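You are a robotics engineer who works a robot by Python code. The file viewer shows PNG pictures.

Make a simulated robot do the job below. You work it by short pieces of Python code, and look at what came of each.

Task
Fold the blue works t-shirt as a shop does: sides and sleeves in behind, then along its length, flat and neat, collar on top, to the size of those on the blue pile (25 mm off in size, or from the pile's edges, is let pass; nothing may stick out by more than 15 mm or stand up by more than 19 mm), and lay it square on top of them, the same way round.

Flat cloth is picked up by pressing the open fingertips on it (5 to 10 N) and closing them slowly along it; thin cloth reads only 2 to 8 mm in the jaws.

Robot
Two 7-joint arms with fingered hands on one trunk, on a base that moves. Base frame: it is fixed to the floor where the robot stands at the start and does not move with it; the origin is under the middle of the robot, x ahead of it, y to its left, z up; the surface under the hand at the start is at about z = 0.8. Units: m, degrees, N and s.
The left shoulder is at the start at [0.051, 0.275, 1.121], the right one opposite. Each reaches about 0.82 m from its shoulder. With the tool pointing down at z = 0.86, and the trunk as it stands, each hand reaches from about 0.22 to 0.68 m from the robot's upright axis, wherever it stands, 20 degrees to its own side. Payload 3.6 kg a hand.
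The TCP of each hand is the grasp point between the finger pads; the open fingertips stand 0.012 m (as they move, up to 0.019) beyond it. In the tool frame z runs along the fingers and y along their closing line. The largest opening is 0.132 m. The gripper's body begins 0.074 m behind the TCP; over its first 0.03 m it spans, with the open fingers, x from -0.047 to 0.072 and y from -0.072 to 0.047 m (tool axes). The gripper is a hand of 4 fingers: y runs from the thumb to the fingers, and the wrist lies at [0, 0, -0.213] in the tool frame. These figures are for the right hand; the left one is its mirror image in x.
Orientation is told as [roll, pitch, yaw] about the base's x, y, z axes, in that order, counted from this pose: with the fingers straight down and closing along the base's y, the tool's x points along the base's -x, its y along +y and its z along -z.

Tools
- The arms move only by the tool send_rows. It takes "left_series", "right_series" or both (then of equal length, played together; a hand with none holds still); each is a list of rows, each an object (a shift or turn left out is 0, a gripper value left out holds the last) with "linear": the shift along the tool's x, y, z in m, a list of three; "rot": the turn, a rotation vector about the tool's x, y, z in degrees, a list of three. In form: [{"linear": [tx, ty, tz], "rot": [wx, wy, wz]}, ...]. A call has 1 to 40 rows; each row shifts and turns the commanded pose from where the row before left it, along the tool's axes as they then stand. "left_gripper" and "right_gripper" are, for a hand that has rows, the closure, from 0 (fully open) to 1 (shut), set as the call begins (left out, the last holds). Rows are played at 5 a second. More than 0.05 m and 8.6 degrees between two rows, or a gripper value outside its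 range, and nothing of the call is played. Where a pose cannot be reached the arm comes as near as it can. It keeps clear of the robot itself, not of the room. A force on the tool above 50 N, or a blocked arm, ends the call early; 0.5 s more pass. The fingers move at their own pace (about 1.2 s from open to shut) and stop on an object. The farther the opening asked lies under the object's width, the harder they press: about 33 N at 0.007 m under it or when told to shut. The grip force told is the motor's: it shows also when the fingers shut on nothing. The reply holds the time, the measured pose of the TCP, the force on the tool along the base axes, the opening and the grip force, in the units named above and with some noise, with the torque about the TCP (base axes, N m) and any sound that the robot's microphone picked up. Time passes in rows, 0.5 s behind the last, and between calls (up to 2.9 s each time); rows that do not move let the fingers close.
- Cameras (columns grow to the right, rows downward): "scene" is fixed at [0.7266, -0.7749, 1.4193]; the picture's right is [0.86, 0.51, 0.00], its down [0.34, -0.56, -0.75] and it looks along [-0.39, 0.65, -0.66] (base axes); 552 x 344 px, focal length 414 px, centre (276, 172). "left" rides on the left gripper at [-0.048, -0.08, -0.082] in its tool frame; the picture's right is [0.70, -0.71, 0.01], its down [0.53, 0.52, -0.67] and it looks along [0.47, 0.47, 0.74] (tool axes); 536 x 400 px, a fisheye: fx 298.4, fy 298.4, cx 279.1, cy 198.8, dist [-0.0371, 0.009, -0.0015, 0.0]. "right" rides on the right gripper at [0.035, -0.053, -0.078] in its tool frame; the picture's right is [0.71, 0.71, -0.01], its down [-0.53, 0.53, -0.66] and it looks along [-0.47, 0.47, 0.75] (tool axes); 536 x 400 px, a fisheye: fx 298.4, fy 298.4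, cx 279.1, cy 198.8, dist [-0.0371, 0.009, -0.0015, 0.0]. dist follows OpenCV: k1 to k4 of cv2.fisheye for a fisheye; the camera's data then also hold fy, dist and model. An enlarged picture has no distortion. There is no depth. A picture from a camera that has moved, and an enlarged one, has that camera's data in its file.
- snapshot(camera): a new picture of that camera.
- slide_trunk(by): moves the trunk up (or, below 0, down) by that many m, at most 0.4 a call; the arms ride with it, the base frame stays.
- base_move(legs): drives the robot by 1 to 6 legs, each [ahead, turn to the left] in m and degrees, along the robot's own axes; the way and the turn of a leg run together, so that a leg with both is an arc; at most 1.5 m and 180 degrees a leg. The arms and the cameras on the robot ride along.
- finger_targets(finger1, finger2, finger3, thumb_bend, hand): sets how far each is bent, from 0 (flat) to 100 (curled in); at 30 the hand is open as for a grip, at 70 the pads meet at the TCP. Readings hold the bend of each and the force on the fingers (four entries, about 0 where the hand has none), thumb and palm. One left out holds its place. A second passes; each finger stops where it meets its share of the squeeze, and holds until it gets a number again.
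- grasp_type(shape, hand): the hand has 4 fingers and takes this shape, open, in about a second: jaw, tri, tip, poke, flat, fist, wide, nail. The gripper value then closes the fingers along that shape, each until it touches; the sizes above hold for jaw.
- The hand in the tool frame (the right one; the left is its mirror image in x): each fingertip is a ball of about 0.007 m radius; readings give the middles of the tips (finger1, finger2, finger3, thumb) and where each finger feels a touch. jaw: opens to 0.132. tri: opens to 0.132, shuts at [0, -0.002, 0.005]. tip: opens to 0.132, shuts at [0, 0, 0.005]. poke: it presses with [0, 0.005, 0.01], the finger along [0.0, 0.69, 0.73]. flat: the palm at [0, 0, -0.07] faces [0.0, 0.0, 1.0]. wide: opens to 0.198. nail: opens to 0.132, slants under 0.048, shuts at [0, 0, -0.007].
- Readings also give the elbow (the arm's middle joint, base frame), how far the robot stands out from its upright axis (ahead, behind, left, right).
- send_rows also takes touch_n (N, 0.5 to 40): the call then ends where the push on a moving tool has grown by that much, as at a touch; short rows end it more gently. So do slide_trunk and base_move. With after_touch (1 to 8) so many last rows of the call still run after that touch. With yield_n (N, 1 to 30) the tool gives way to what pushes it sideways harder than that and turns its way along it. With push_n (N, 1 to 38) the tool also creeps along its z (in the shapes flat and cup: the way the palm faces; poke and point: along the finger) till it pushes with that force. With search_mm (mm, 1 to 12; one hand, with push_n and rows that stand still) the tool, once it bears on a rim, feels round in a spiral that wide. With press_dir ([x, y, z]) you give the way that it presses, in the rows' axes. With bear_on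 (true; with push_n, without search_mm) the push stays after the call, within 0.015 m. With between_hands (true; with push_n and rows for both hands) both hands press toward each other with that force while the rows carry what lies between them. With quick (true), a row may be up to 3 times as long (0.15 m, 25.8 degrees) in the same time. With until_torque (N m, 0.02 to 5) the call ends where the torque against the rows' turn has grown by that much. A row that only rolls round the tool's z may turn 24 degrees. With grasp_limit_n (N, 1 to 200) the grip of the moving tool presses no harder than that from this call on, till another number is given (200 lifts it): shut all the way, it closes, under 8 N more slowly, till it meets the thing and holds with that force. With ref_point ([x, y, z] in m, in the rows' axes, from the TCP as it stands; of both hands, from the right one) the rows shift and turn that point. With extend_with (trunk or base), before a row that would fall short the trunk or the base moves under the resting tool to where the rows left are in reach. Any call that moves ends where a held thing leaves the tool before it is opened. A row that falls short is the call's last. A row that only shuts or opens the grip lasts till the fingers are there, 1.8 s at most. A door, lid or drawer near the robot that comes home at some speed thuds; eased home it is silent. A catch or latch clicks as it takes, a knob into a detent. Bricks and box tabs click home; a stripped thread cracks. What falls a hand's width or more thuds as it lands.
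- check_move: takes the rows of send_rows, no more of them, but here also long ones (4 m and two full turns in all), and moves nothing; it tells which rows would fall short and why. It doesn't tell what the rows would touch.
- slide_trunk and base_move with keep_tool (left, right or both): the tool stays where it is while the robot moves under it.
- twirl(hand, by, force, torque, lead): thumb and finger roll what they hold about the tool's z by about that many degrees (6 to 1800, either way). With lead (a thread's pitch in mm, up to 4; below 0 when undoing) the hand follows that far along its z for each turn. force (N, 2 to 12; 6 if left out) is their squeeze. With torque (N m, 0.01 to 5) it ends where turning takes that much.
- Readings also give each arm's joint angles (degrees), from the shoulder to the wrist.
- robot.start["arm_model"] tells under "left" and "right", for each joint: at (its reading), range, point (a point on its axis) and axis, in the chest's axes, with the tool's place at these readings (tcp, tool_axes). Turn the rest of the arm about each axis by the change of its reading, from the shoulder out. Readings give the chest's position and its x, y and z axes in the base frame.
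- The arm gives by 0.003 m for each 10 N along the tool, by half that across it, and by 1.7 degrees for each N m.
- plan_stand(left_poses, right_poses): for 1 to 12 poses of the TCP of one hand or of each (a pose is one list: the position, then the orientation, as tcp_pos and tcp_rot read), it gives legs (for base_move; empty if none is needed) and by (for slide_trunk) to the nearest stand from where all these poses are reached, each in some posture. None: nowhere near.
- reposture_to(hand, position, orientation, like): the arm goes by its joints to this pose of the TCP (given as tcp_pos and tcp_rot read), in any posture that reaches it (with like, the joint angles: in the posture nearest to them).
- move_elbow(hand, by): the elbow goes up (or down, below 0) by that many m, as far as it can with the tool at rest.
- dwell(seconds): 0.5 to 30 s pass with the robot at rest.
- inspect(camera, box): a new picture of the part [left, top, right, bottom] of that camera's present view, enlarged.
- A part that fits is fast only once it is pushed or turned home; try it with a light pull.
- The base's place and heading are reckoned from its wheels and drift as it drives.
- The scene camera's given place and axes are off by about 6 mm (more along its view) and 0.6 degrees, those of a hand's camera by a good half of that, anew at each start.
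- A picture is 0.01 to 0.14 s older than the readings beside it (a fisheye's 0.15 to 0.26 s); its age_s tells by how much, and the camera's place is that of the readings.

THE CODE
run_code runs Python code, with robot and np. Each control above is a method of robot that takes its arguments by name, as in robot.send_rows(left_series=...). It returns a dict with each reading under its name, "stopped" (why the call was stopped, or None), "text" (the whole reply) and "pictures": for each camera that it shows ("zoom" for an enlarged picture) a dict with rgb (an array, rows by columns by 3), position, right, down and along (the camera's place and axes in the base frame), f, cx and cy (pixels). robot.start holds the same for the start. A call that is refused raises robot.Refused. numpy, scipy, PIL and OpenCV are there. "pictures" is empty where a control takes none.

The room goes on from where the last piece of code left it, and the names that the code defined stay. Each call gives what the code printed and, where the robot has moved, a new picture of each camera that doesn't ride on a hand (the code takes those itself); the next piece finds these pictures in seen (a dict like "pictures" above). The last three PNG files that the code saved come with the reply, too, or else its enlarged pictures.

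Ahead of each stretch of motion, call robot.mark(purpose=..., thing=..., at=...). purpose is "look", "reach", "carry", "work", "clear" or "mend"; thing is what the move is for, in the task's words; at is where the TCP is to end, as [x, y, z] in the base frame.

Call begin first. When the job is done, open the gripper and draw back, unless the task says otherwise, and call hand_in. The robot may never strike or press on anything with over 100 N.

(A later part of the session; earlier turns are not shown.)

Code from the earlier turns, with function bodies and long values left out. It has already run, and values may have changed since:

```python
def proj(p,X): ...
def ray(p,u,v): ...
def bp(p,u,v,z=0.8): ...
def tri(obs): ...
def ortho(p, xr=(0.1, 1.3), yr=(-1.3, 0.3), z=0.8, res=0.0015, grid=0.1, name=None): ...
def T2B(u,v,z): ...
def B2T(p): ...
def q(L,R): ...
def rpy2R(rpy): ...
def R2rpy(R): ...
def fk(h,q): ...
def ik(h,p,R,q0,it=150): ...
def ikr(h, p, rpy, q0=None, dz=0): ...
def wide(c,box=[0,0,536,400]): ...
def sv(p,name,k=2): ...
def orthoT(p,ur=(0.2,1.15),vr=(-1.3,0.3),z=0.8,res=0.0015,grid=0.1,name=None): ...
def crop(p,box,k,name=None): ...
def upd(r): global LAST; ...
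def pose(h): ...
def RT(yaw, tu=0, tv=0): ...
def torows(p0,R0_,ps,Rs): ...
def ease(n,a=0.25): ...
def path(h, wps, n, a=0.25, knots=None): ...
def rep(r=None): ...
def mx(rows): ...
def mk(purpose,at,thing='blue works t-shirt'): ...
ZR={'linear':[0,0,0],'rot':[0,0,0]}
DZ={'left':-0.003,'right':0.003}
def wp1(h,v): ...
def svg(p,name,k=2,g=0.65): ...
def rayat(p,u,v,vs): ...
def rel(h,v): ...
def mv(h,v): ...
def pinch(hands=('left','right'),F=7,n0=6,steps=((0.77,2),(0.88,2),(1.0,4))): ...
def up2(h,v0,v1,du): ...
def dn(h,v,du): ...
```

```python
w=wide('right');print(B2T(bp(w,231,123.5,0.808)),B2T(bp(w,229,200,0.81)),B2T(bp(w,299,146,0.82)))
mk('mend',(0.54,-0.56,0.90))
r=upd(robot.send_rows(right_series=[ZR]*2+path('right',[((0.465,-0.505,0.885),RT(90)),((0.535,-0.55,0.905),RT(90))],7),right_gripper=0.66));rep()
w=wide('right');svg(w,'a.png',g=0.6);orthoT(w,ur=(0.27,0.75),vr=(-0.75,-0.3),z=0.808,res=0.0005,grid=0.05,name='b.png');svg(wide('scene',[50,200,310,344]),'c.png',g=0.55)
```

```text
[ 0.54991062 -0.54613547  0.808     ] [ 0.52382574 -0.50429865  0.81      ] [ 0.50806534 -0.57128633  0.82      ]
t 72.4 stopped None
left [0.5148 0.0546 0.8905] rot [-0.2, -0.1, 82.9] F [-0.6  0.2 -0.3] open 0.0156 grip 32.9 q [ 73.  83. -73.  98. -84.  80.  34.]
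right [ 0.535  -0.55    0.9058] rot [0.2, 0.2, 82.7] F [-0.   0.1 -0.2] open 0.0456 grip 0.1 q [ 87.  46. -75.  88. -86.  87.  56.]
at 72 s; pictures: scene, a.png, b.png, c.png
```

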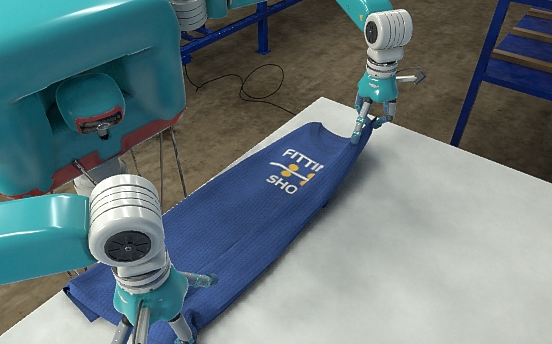

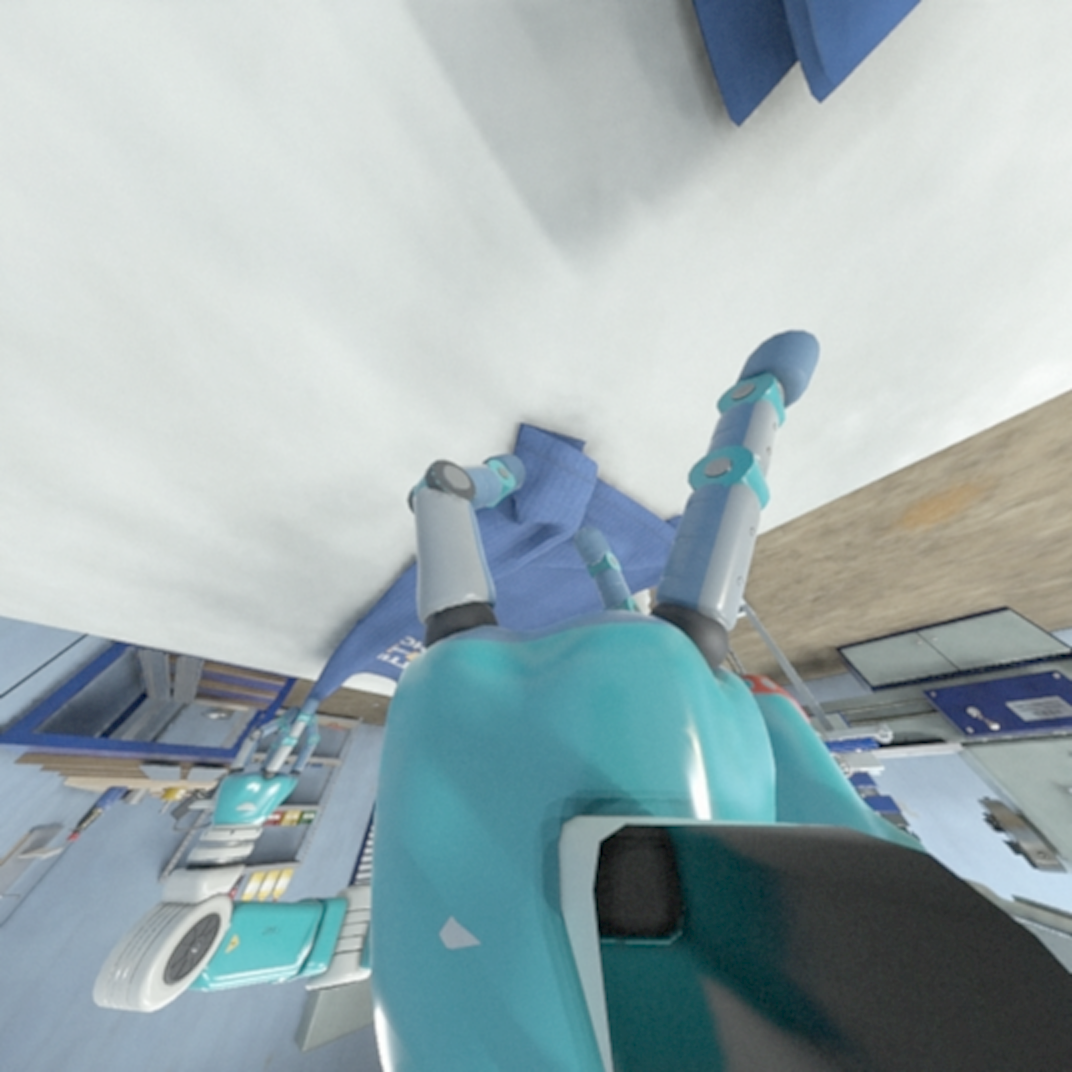

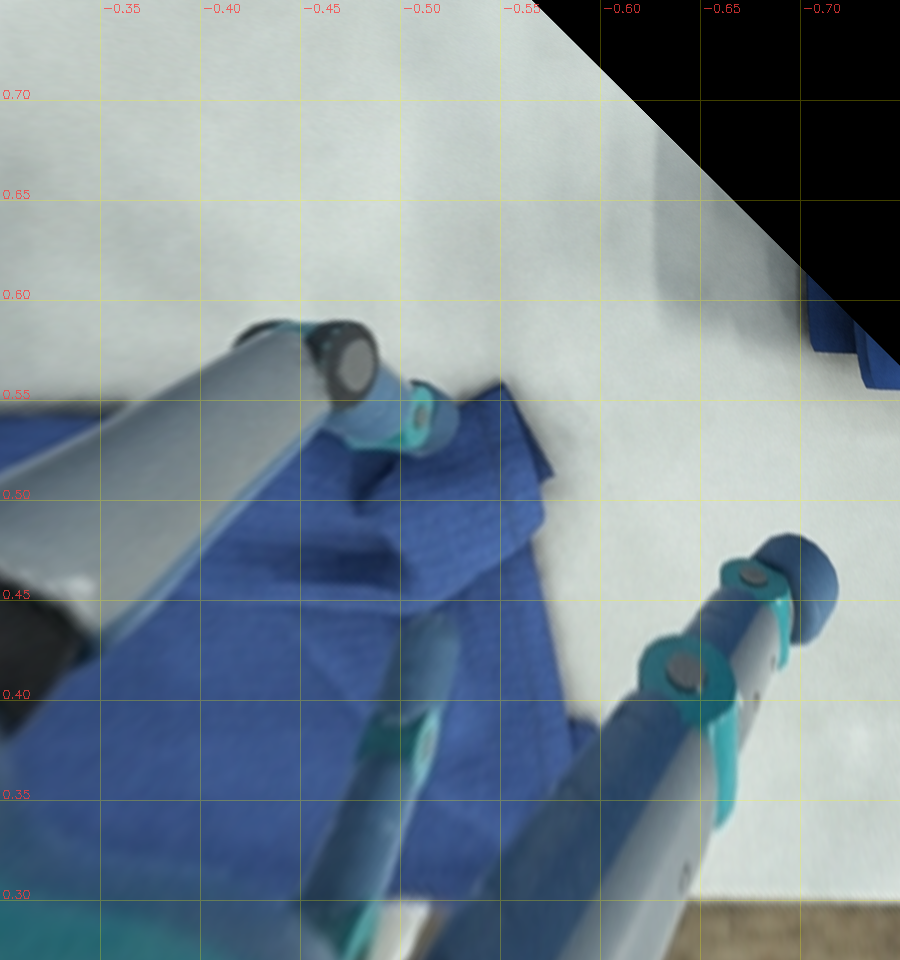

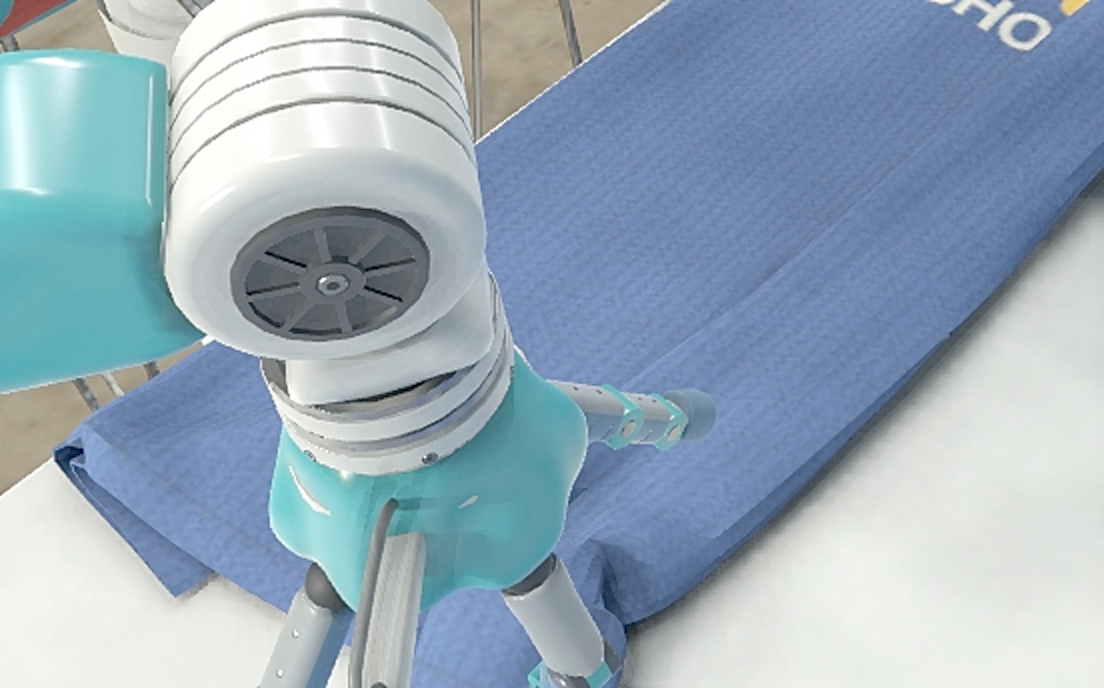

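```python
wz=wide('right',[200,70,400,260]);svg(wz,'a.png',g=0.55)
orthoT(wz,ur=(0.42,0.60),vr=(-0.62,-0.42),z=0.81,res=0.0002,grid=0.02,name='b.png')
```

```text
at 72 s; pictures: a.png, b.png
```

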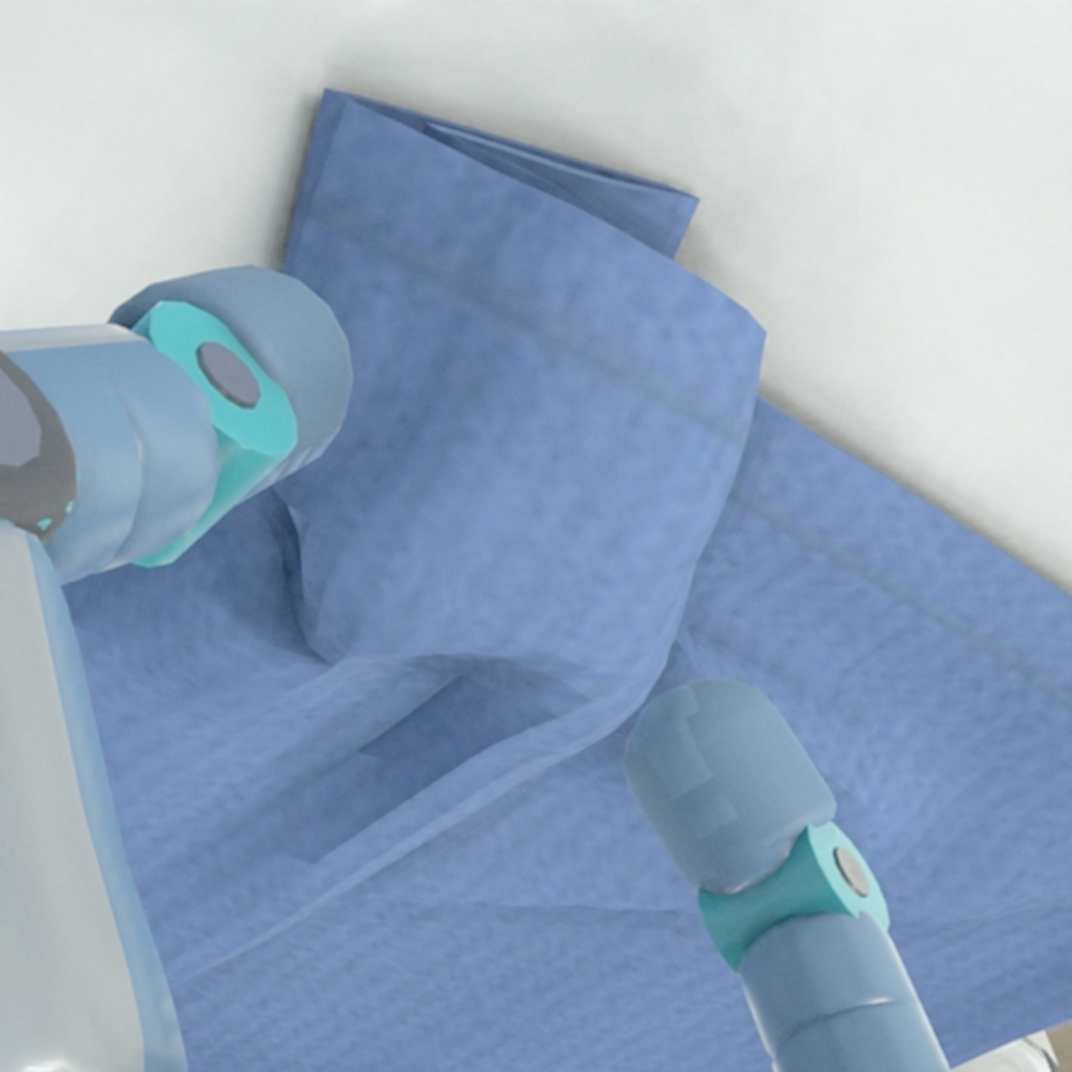

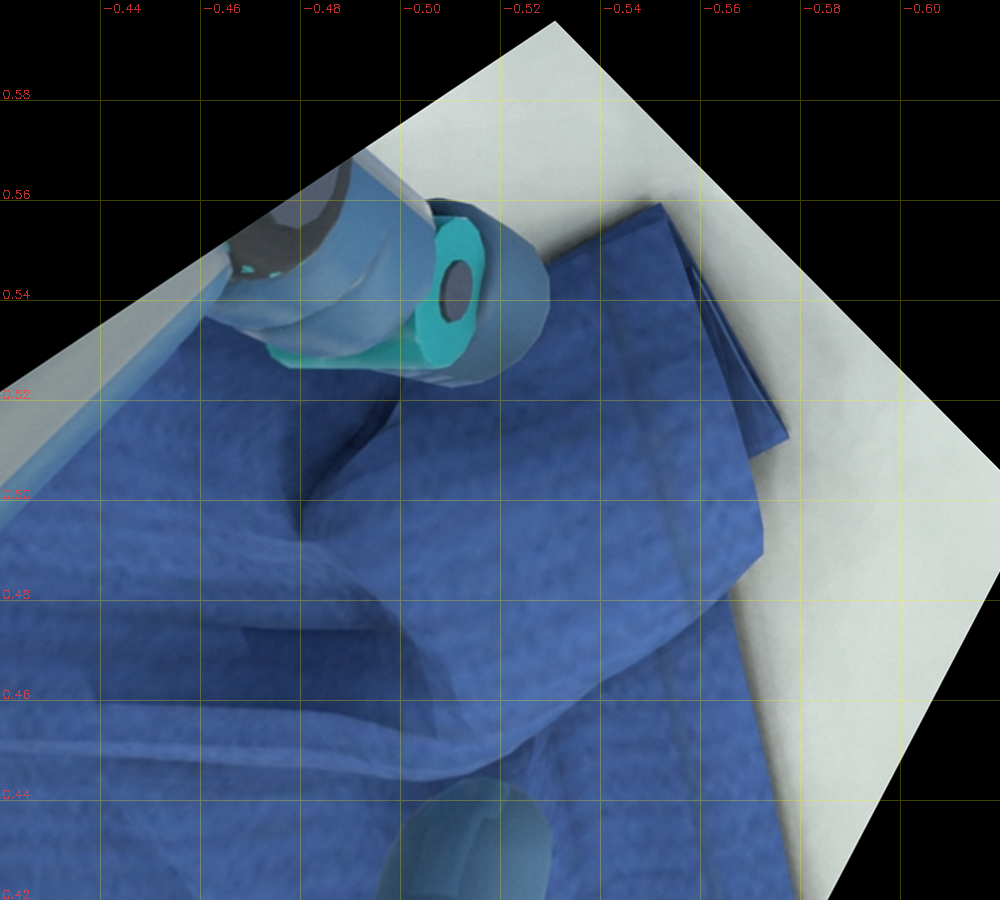

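```python
mk('mend',(0.536,-0.541,0.82))
r=upd(robot.send_rows(right_series=path('right',[((0.536,-0.541,0.86),RT(116)),((0.536,-0.541,0.828),RT(118))],8)));rep()
svg(wide('right',[150,60,420,330]),'a.png',g=0.6)
pinch(hands=('right',),F=9,n0=6)
svg(wide('right',[150,60,420,330]),'b.png',g=0.6)
```

```text
t 74.9 stopped None
left [0.5148 0.0546 0.8906] rot [-0.2, -0.1, 82.9] F [-0.6  0.1  0.1] open 0.0156 grip 33.2 q [ 73.  83. -73.  98. -84.  80.  34.]
right [ 0.5359 -0.5414  0.8282] rot [0.1, -0.2, 111.1] F [0.3 0.3 0.3] open 0.0456 grip 0.1 q [ 81.  42. -78.  85. -92.  81.  28.]
t 76.5 stopped None
left [0.5141 0.0549 0.8905] rot [-0.2, -0.1, 82.9] F [-0.9 -0.  -0.3] open 0.0156 grip 33.0 q [ 73.  83. -73.  98. -84.  80.  34.]
right [ 0.5358 -0.5411  0.8195] rot [0.1, -0.1, 111.0] F [-0.7 -0.7  9.8] open 0.0471 grip 0.1 q [ 80.  42. -79.  85. -93.  80.  28.]
t 80.9 stopped None
left [0.5143 0.0549 0.8906] rot [-0.2, -0.1, 82.9] F [-0.3  0.1 -0.2] open 0.0156 grip 32.9 q [ 73.  83. -73.  98. -84.  80.  34.]
right [ 0.5366 -0.5407  0.8177] rot [-0.4, -0.2, 111.0] F [-0.2  0.3  7.7] open 0.0034 grip 32.9 q [ 80.  42. -79.  85. -94.  79.  28.]
at 81 s; pictures: scene, a.png, b.png
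```

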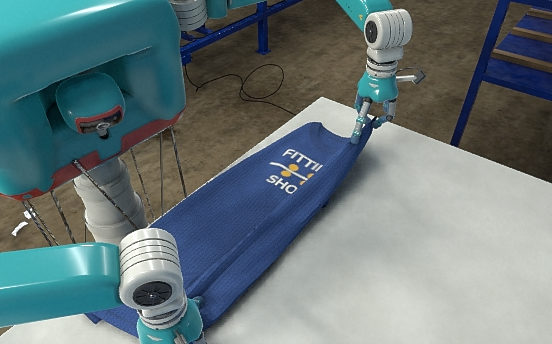

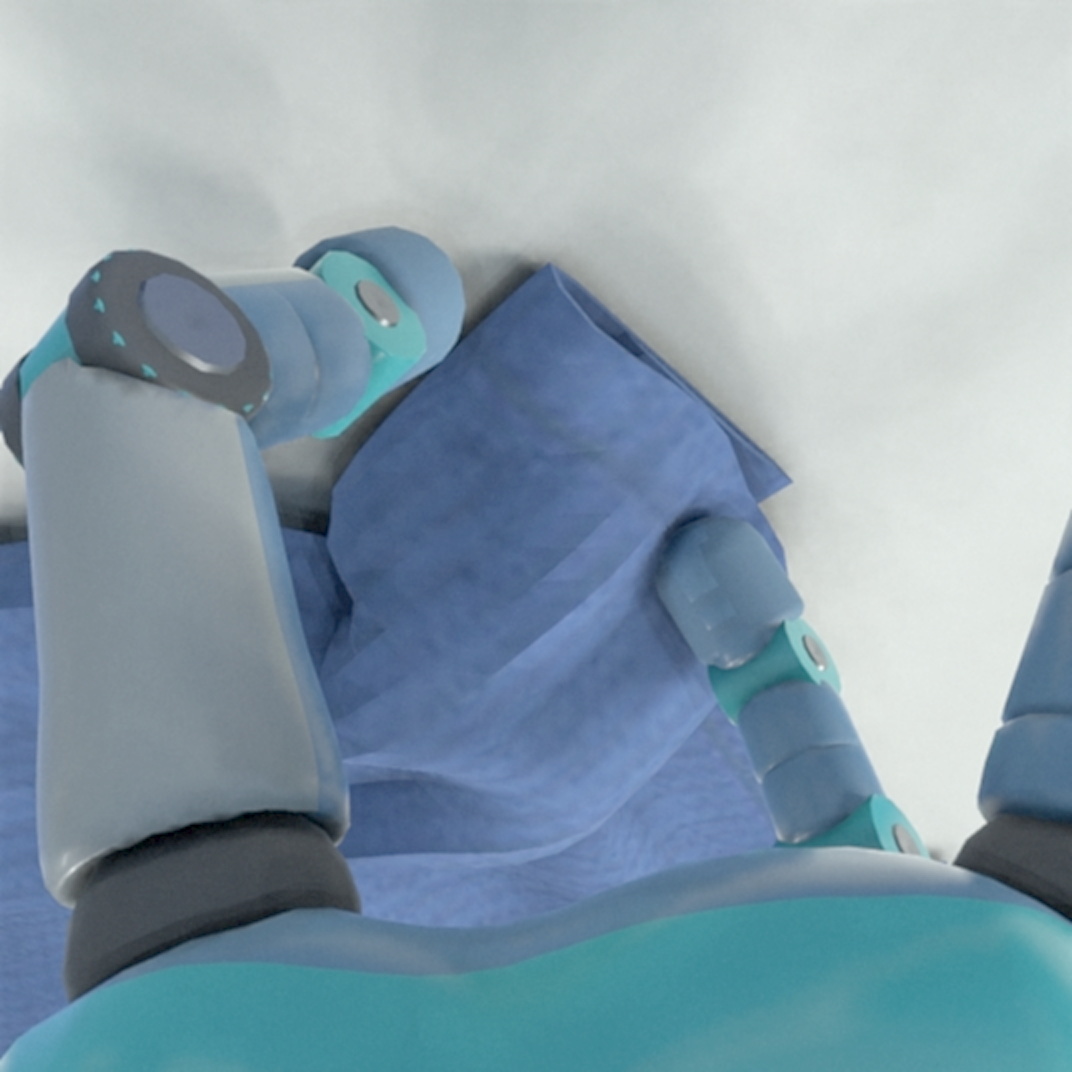

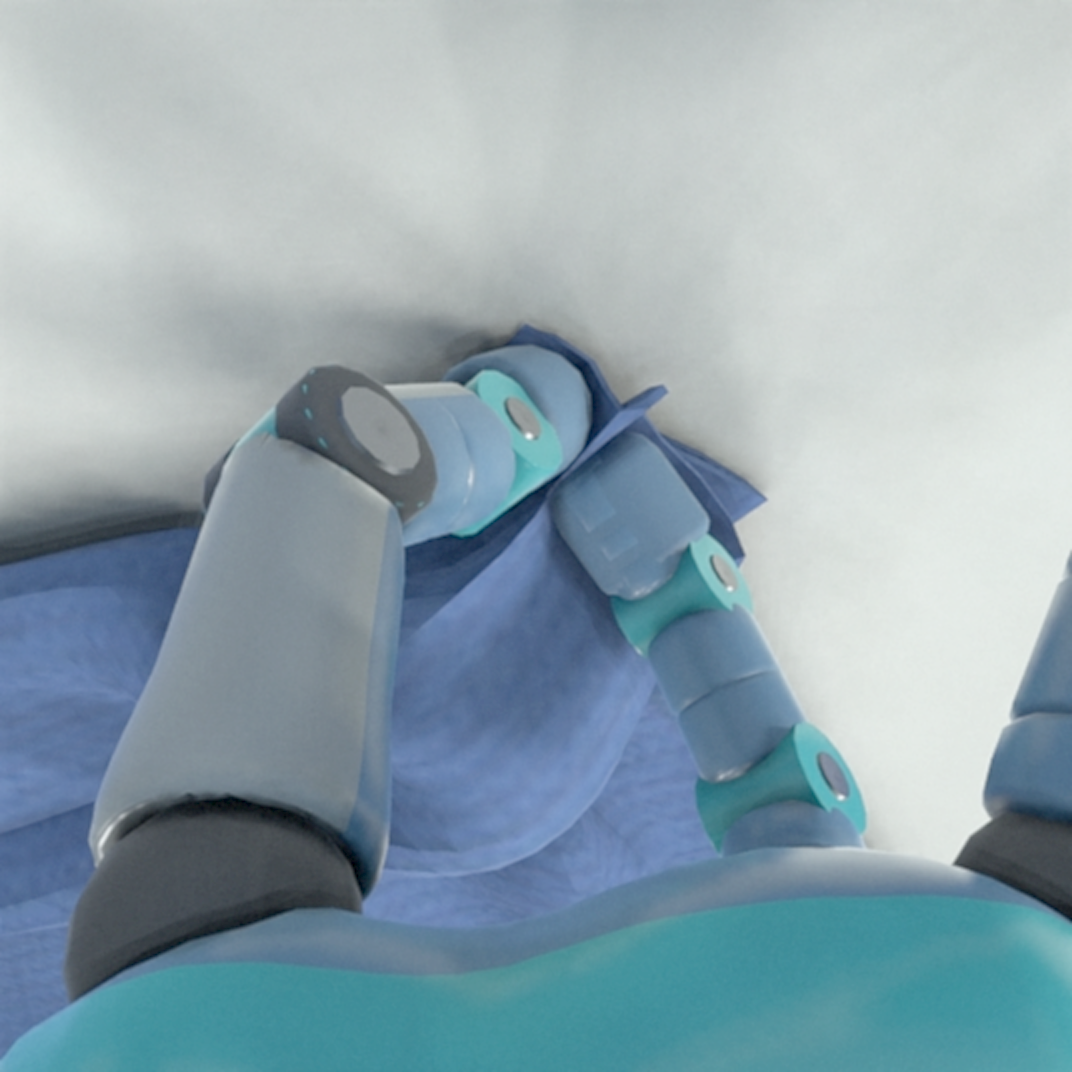

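```python
mk('mend',(0.585,-0.575,0.87))
r=upd(robot.send_rows(left_series=path('left',[((0.53,0.05,0.875),RT(90))],10),right_series=path('right',[((0.552,-0.55,0.85),RT(108)),((0.585,-0.575,0.87),RT(90))],10)));rep()
svg(wide('right'),'a.png',g=0.6);svg(wide('right',[180,20,460,300]),'b.png',g=0.6);svg(robot.snapshot(camera='scene')['pictures']['scene'],'c.png',g=0.7)
```

```text
t 84.0 stopped None
left [0.5304 0.0501 0.8757] rot [0.2, 0.2, 82.9] F [-0.7 -0.1  0.2] open 0.0156 grip 33.1 q [ 72.  80. -74.  94. -84.  80.  32.]
right [ 0.5842 -0.5748  0.8666] rot [0.2, 0.2, 82.8] F [ 0.3  0.7 -0.3] open 0.0034 grip 32.9 q [ 84.  42. -76.  72. -89.  85.  44.]
at 84 s; pictures: scene, a.png, b.png, c.png
```

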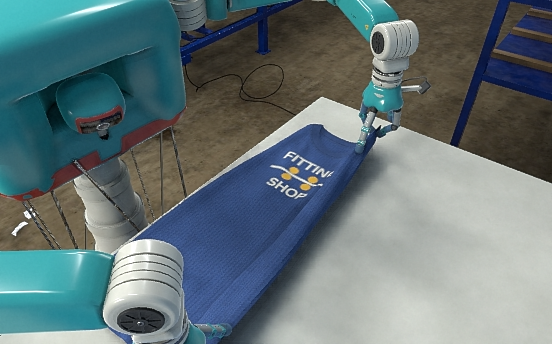

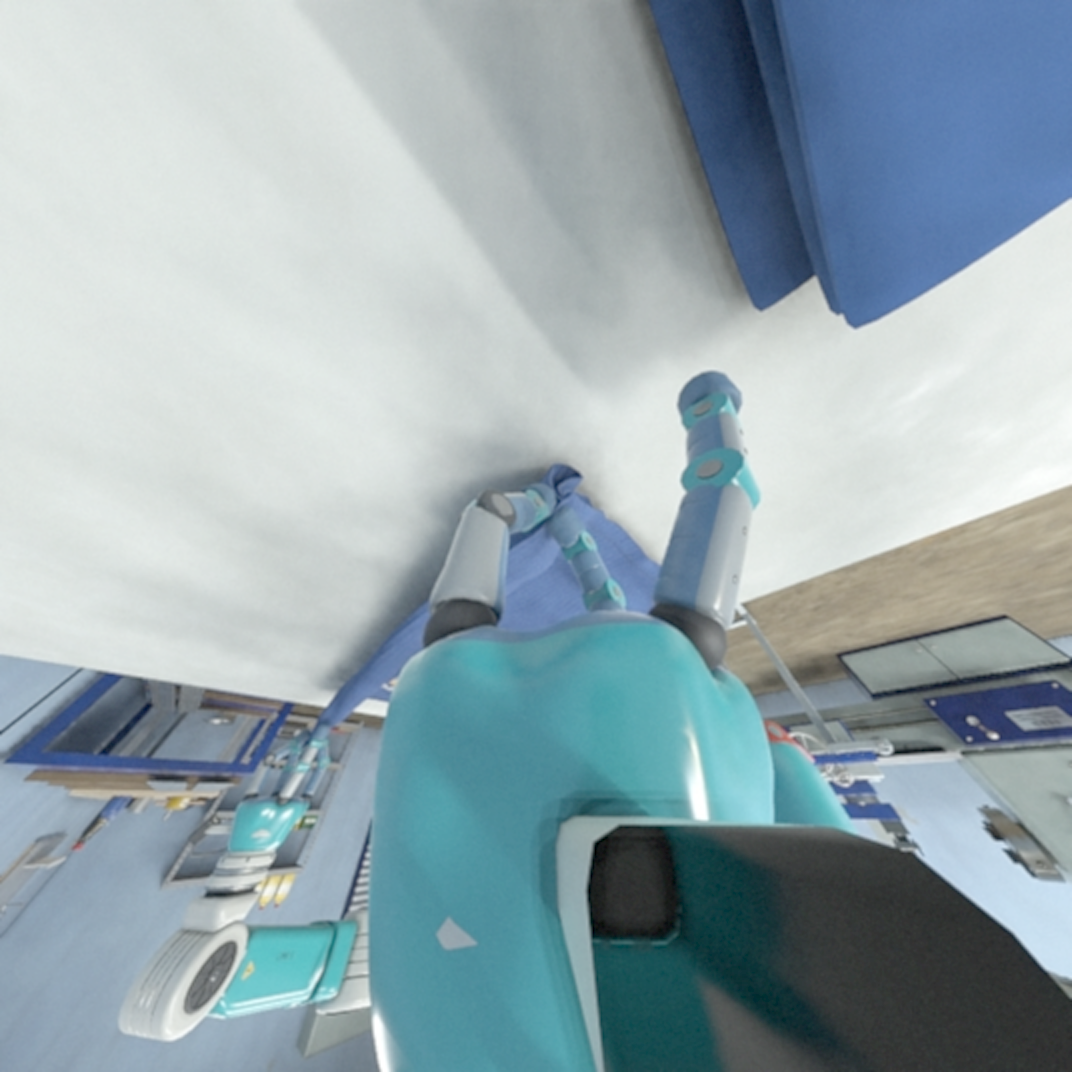

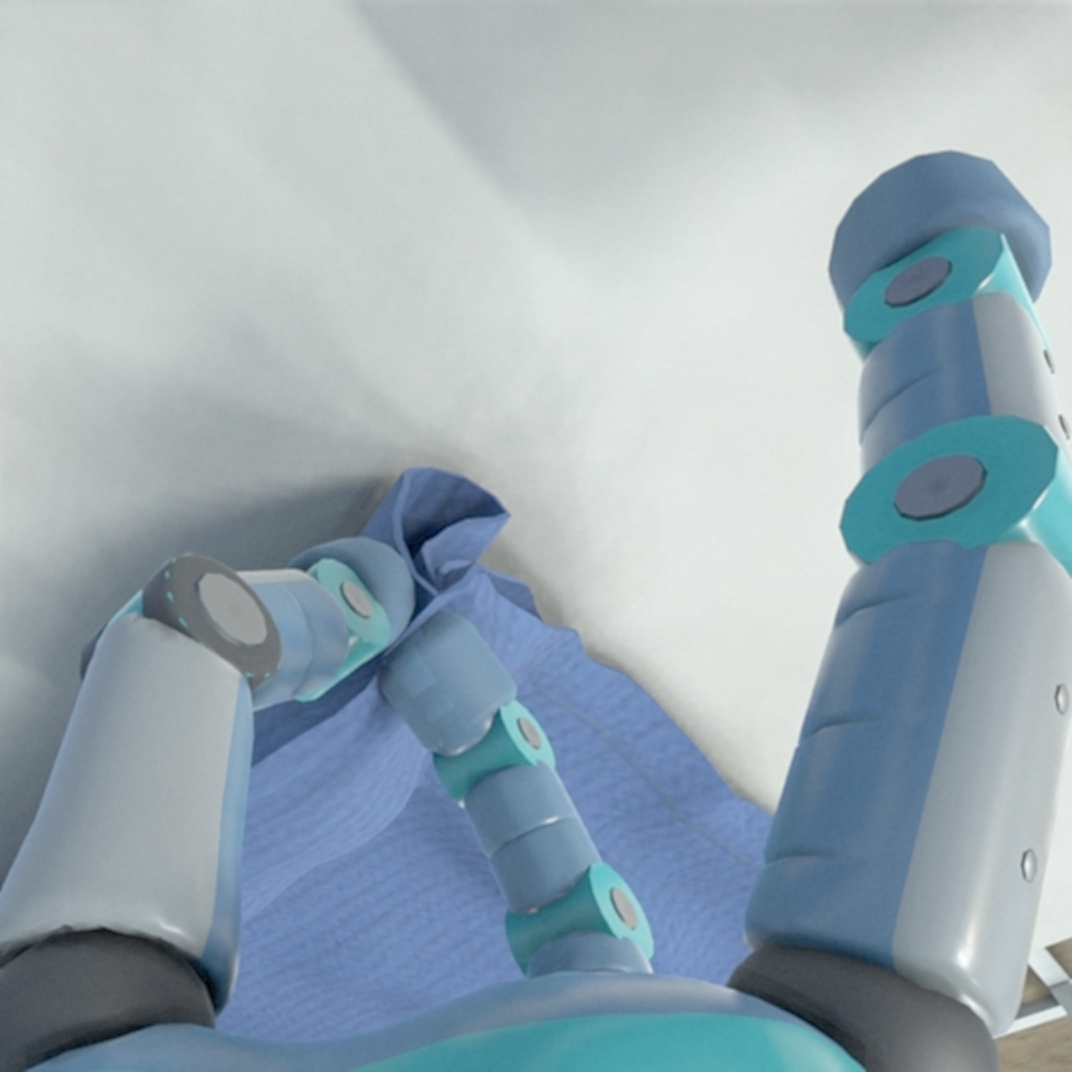

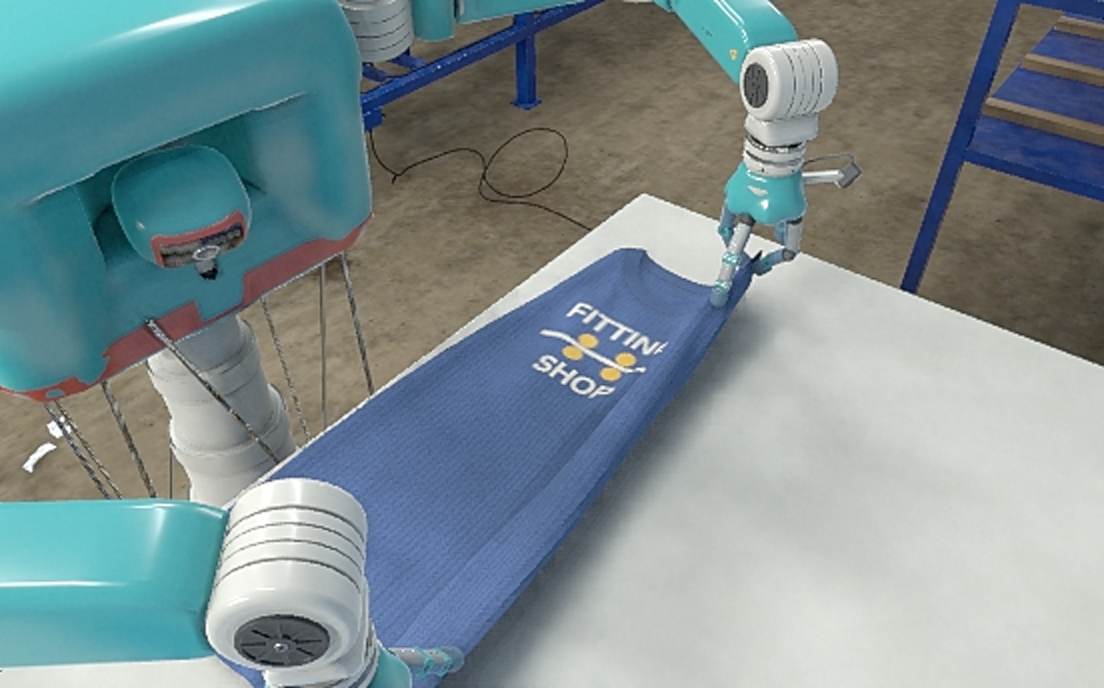

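```python
mk('mend',(0.575,-0.575,0.835))
r=upd(robot.send_rows(right_series=path('right',[((0.612,-0.572,0.892),RT(90,tu=18))],6)));rep()
svg(wide('right',[180,20,460,300]),'a.png',g=0.6)
r=upd(robot.send_rows(right_series=path('right',[((0.60,-0.574,0.862),RT(90,tu=22)),((0.572,-0.575,0.834),RT(90,tu=22))],7)));rep()
svg(wide('right',[180,20,460,300]),'b.png',g=0.6);svg(wide('left',[330,200,536,400]),'c.png',g=0.6)
```

```text
t 85.8 stopped None
left [0.5304 0.05   0.8758] rot [0.2, 0.2, 82.9] F [-0.2  0.1  0. ] open 0.0156 grip 32.9 q [ 72.  80. -74.  94. -84.  80.  32.]
right [ 0.6115 -0.5721  0.8916] rot [-18.0, -0.1, 82.7] F [ 0.1  0.7 -0.5] open 0.0034 grip 33.1 q [  85.   48.  -76.   86. -103.   74.   55.]
t 88.1 stopped None
left [0.5304 0.0501 0.8752] rot [0.2, 0.2, 82.9] F [-0.3 -0.3  0.3] open 0.0156 grip 32.8 q [ 72.  80. -74.  94. -84.  80.  32.]
right [ 0.5722 -0.5755  0.8336] rot [-22.0, 0.3, 82.7] F [ 0.6  0.4 -0.1] open 0.0034 grip 33.1 q [  78.   51.  -80.   99. -115.   69.   67.]
at 88 s; pictures: scene, a.png, b.png, c.png
```

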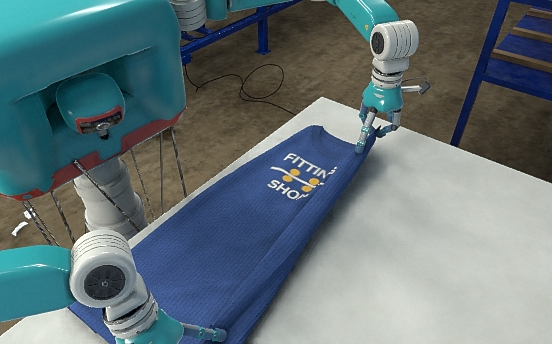

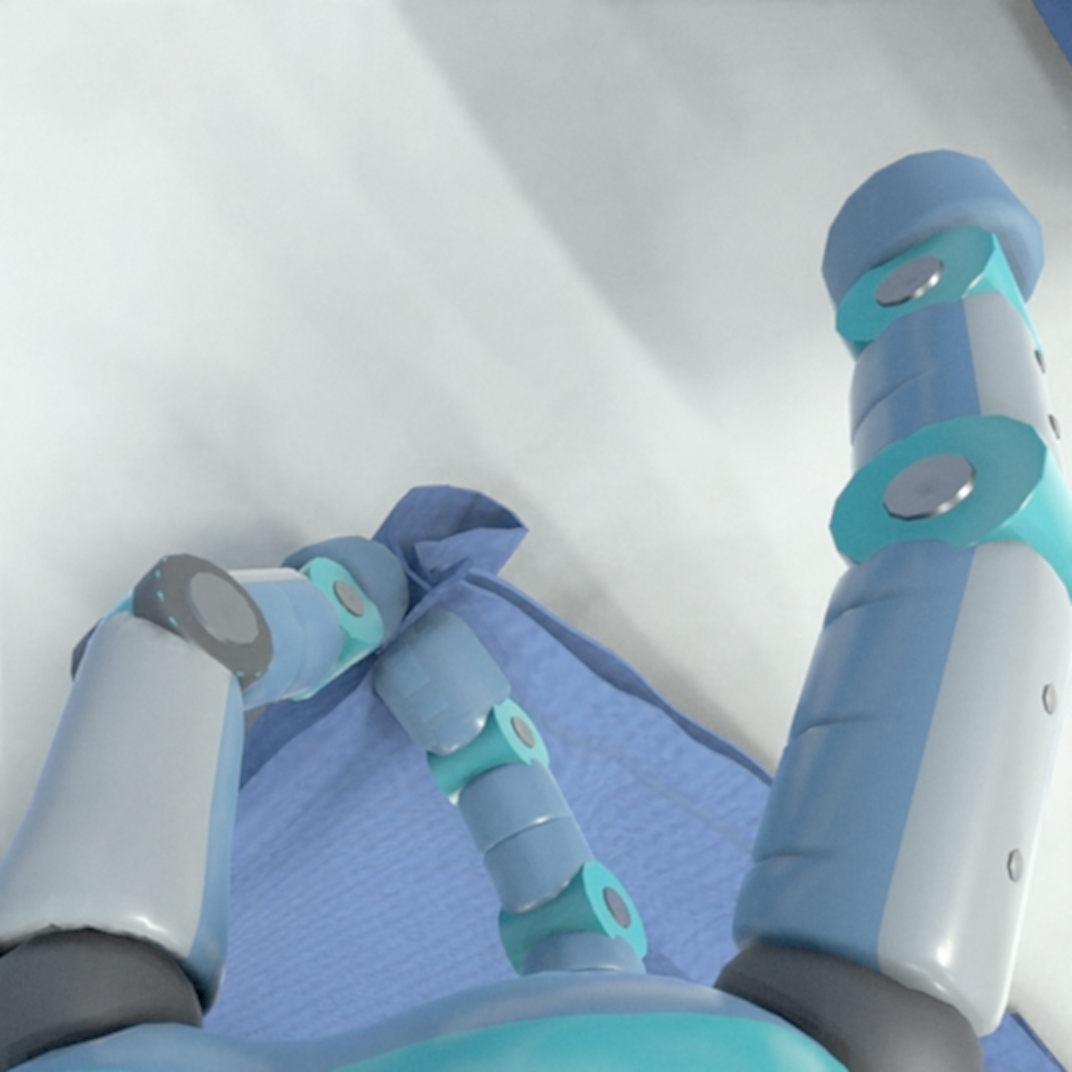

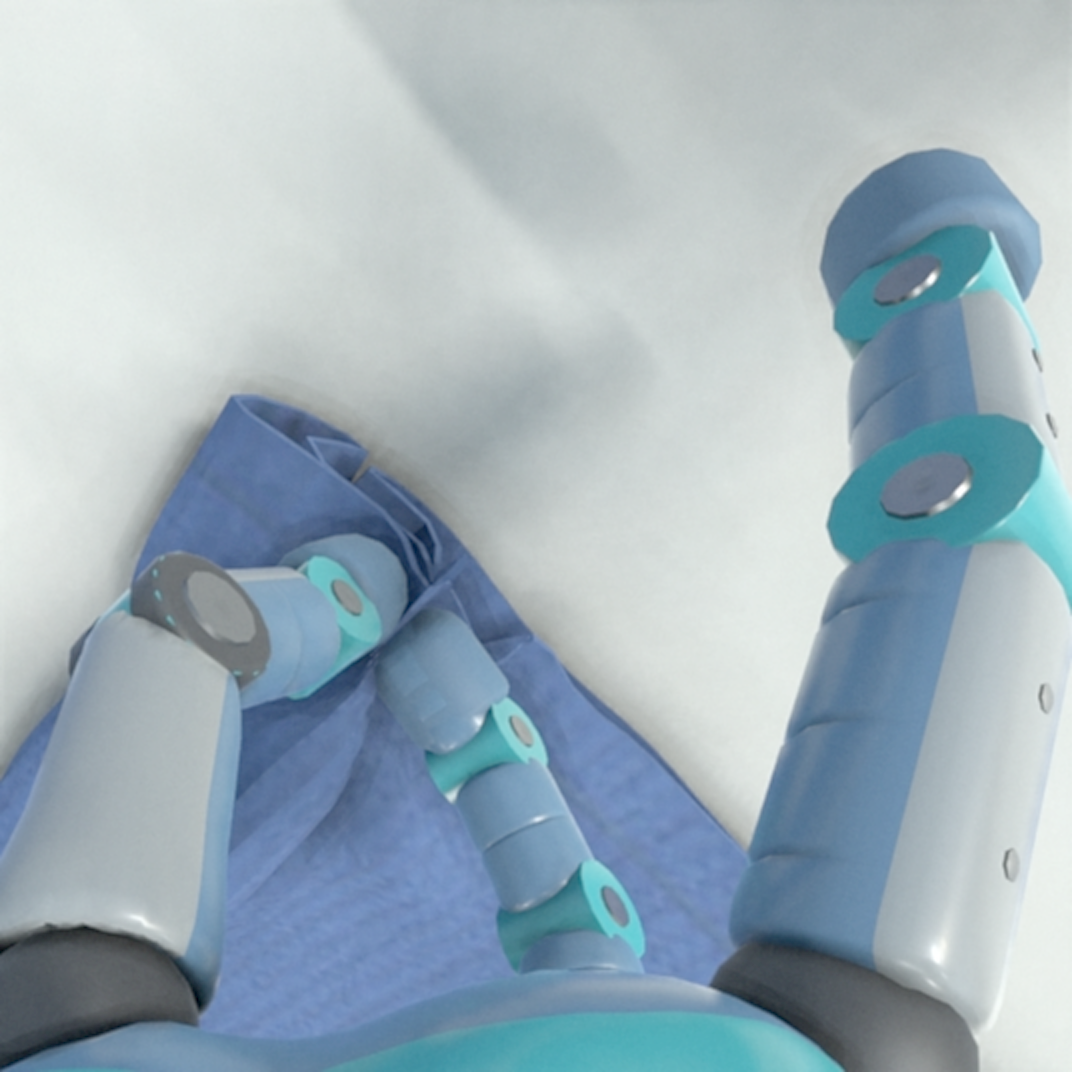

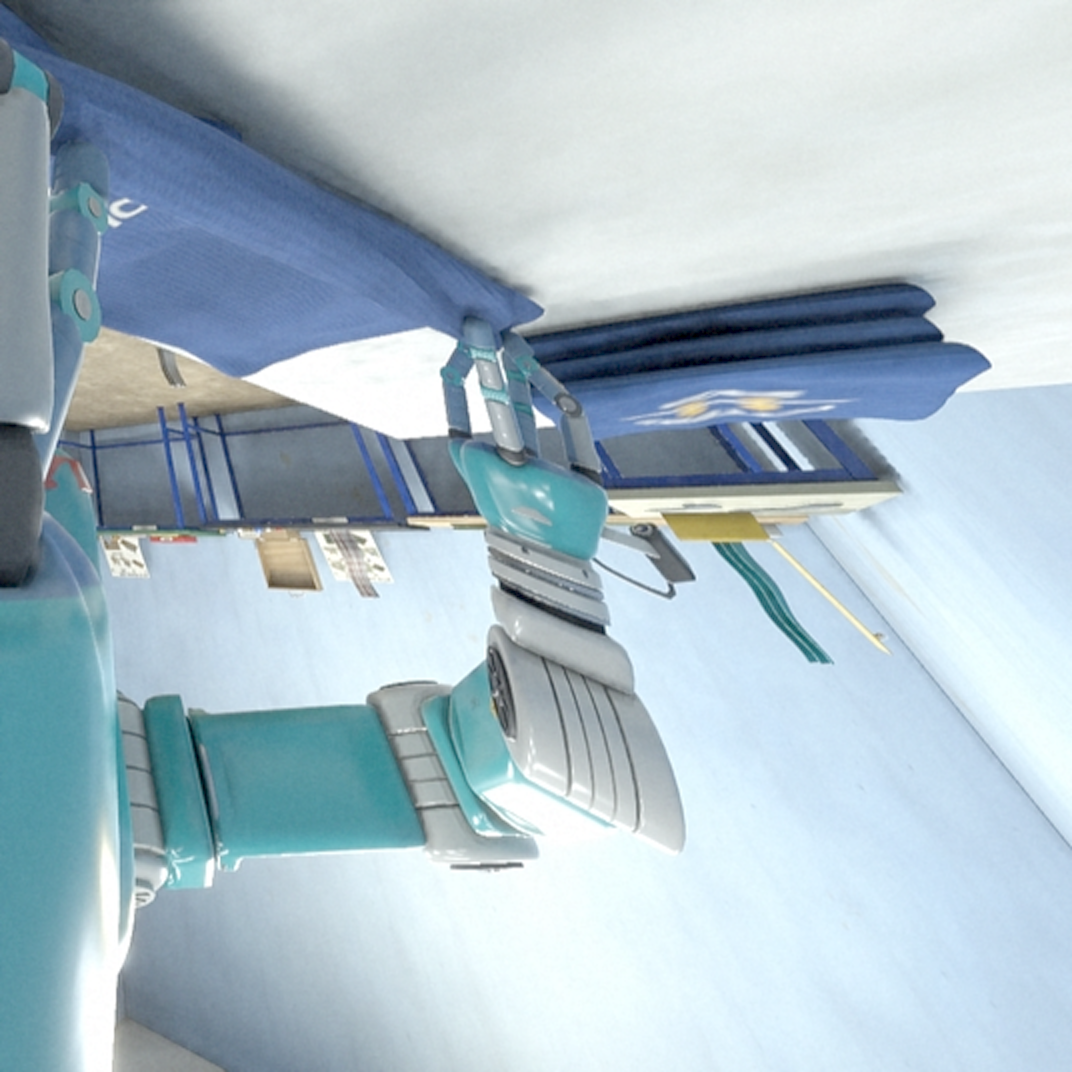

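```python
wb=wide('right',[180,20,460,300])
for nm,(u,v,zz) in dict(fold=(235,398,0.812),seam=(366,452,0.805),bfold=(310,438,0.81),base=(410,560,0.822),zf=(372,468,0.806),apex=(465,557,0.835)).items(): print(nm,B2T(bp(wb,u/2,v/2,zz)).round(3))
svg(wide('right',[225,95,345,215]),'a.png',g=0.55)
print(B2T(wb['position']))
S=robot.snapshot(camera='scene')['pictures']['scene'];orthoT(S,ur=(0.25,0.75),vr=(-0.7,0.15),z=0.81,res=0.0008,grid=0.05,name='c.png')
```

```text
fold [ 0.617 -0.579  0.812]
seam [ 0.597 -0.587  0.805]
bfold [ 0.605 -0.583  0.81 ]
base [ 0.58  -0.587  0.822]
zf [ 0.595 -0.587  0.806]
apex [ 0.577 -0.597  0.835]
[ 0.59071972 -0.62841845  0.9479    ]
at 88 s; pictures: a.png, c.png
```

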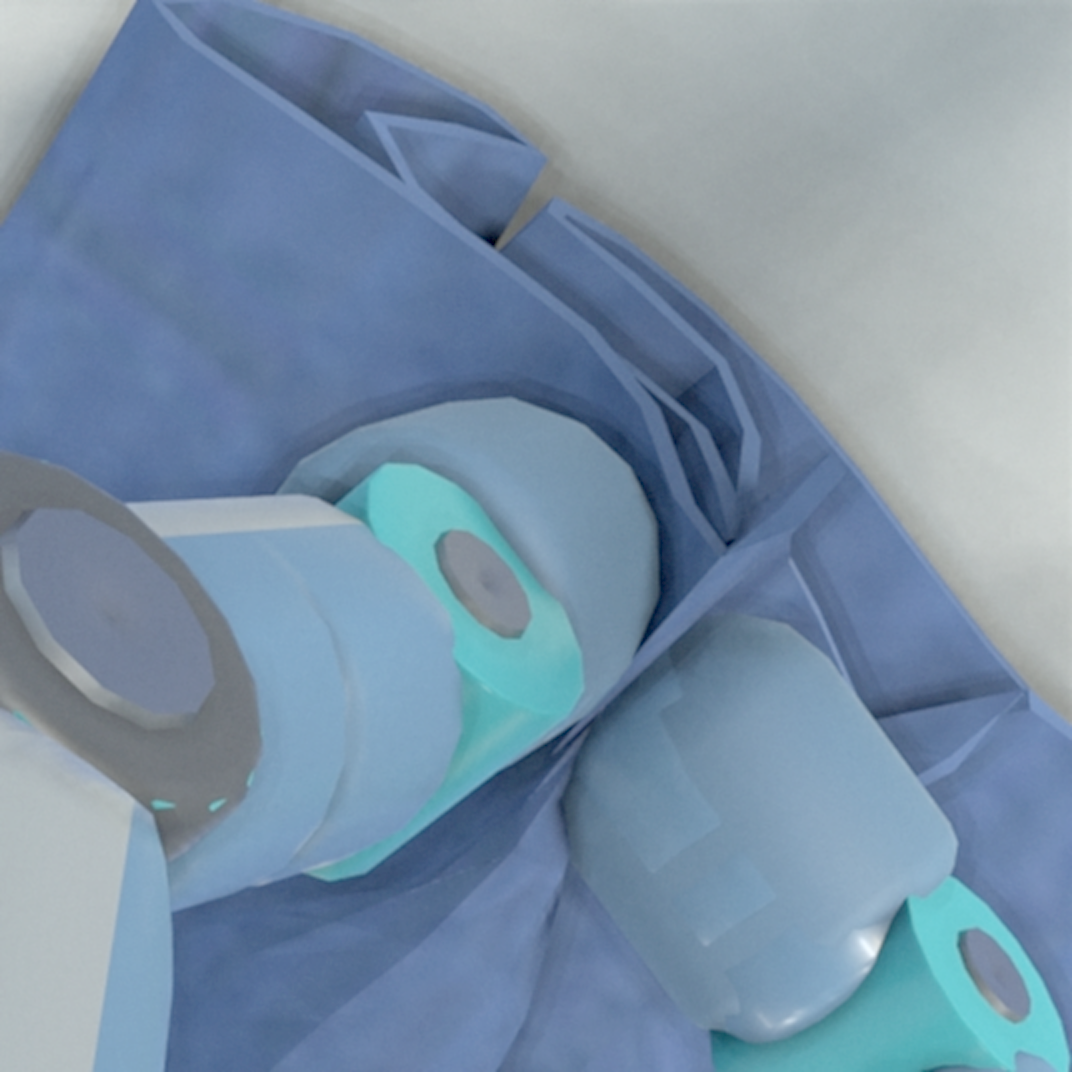

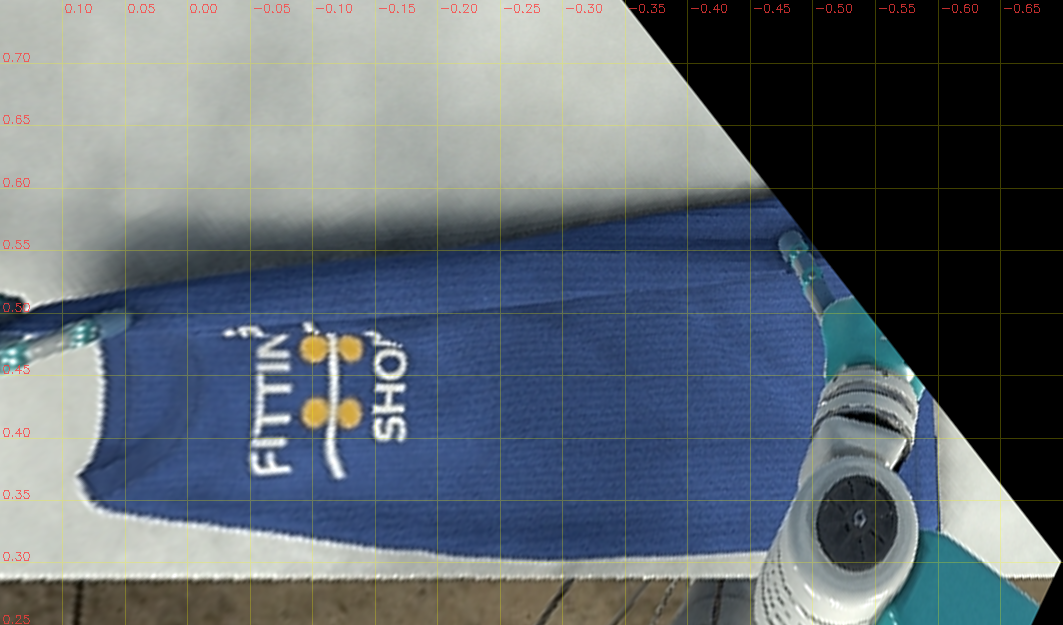

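```python
mk('mend',(0.53,-0.575,0.836))
r=upd(robot.send_rows(right_series=path('right',[((0.528,-0.575,0.84),RT(90,tu=10))],6)));rep()
svg(wide('right',[130,0,430,280]),'a.png',g=0.6)
```

```text
t 89.7 stopped None
left [0.5303 0.05   0.8755] rot [0.2, 0.2, 82.9] F [-0.5 -0.1  0.2] open 0.0156 grip 33.1 q [ 72.  80. -74.  94. -84.  80.  32.]
right [ 0.5283 -0.5749  0.8406] rot [-9.9, -0.2, 82.7] F [ 0.6  0.2 -0.1] open 0.0034 grip 32.7 q [  80.   52.  -79.  100. -101.   75.   63.]
at 90 s; pictures: scene, a.png
```

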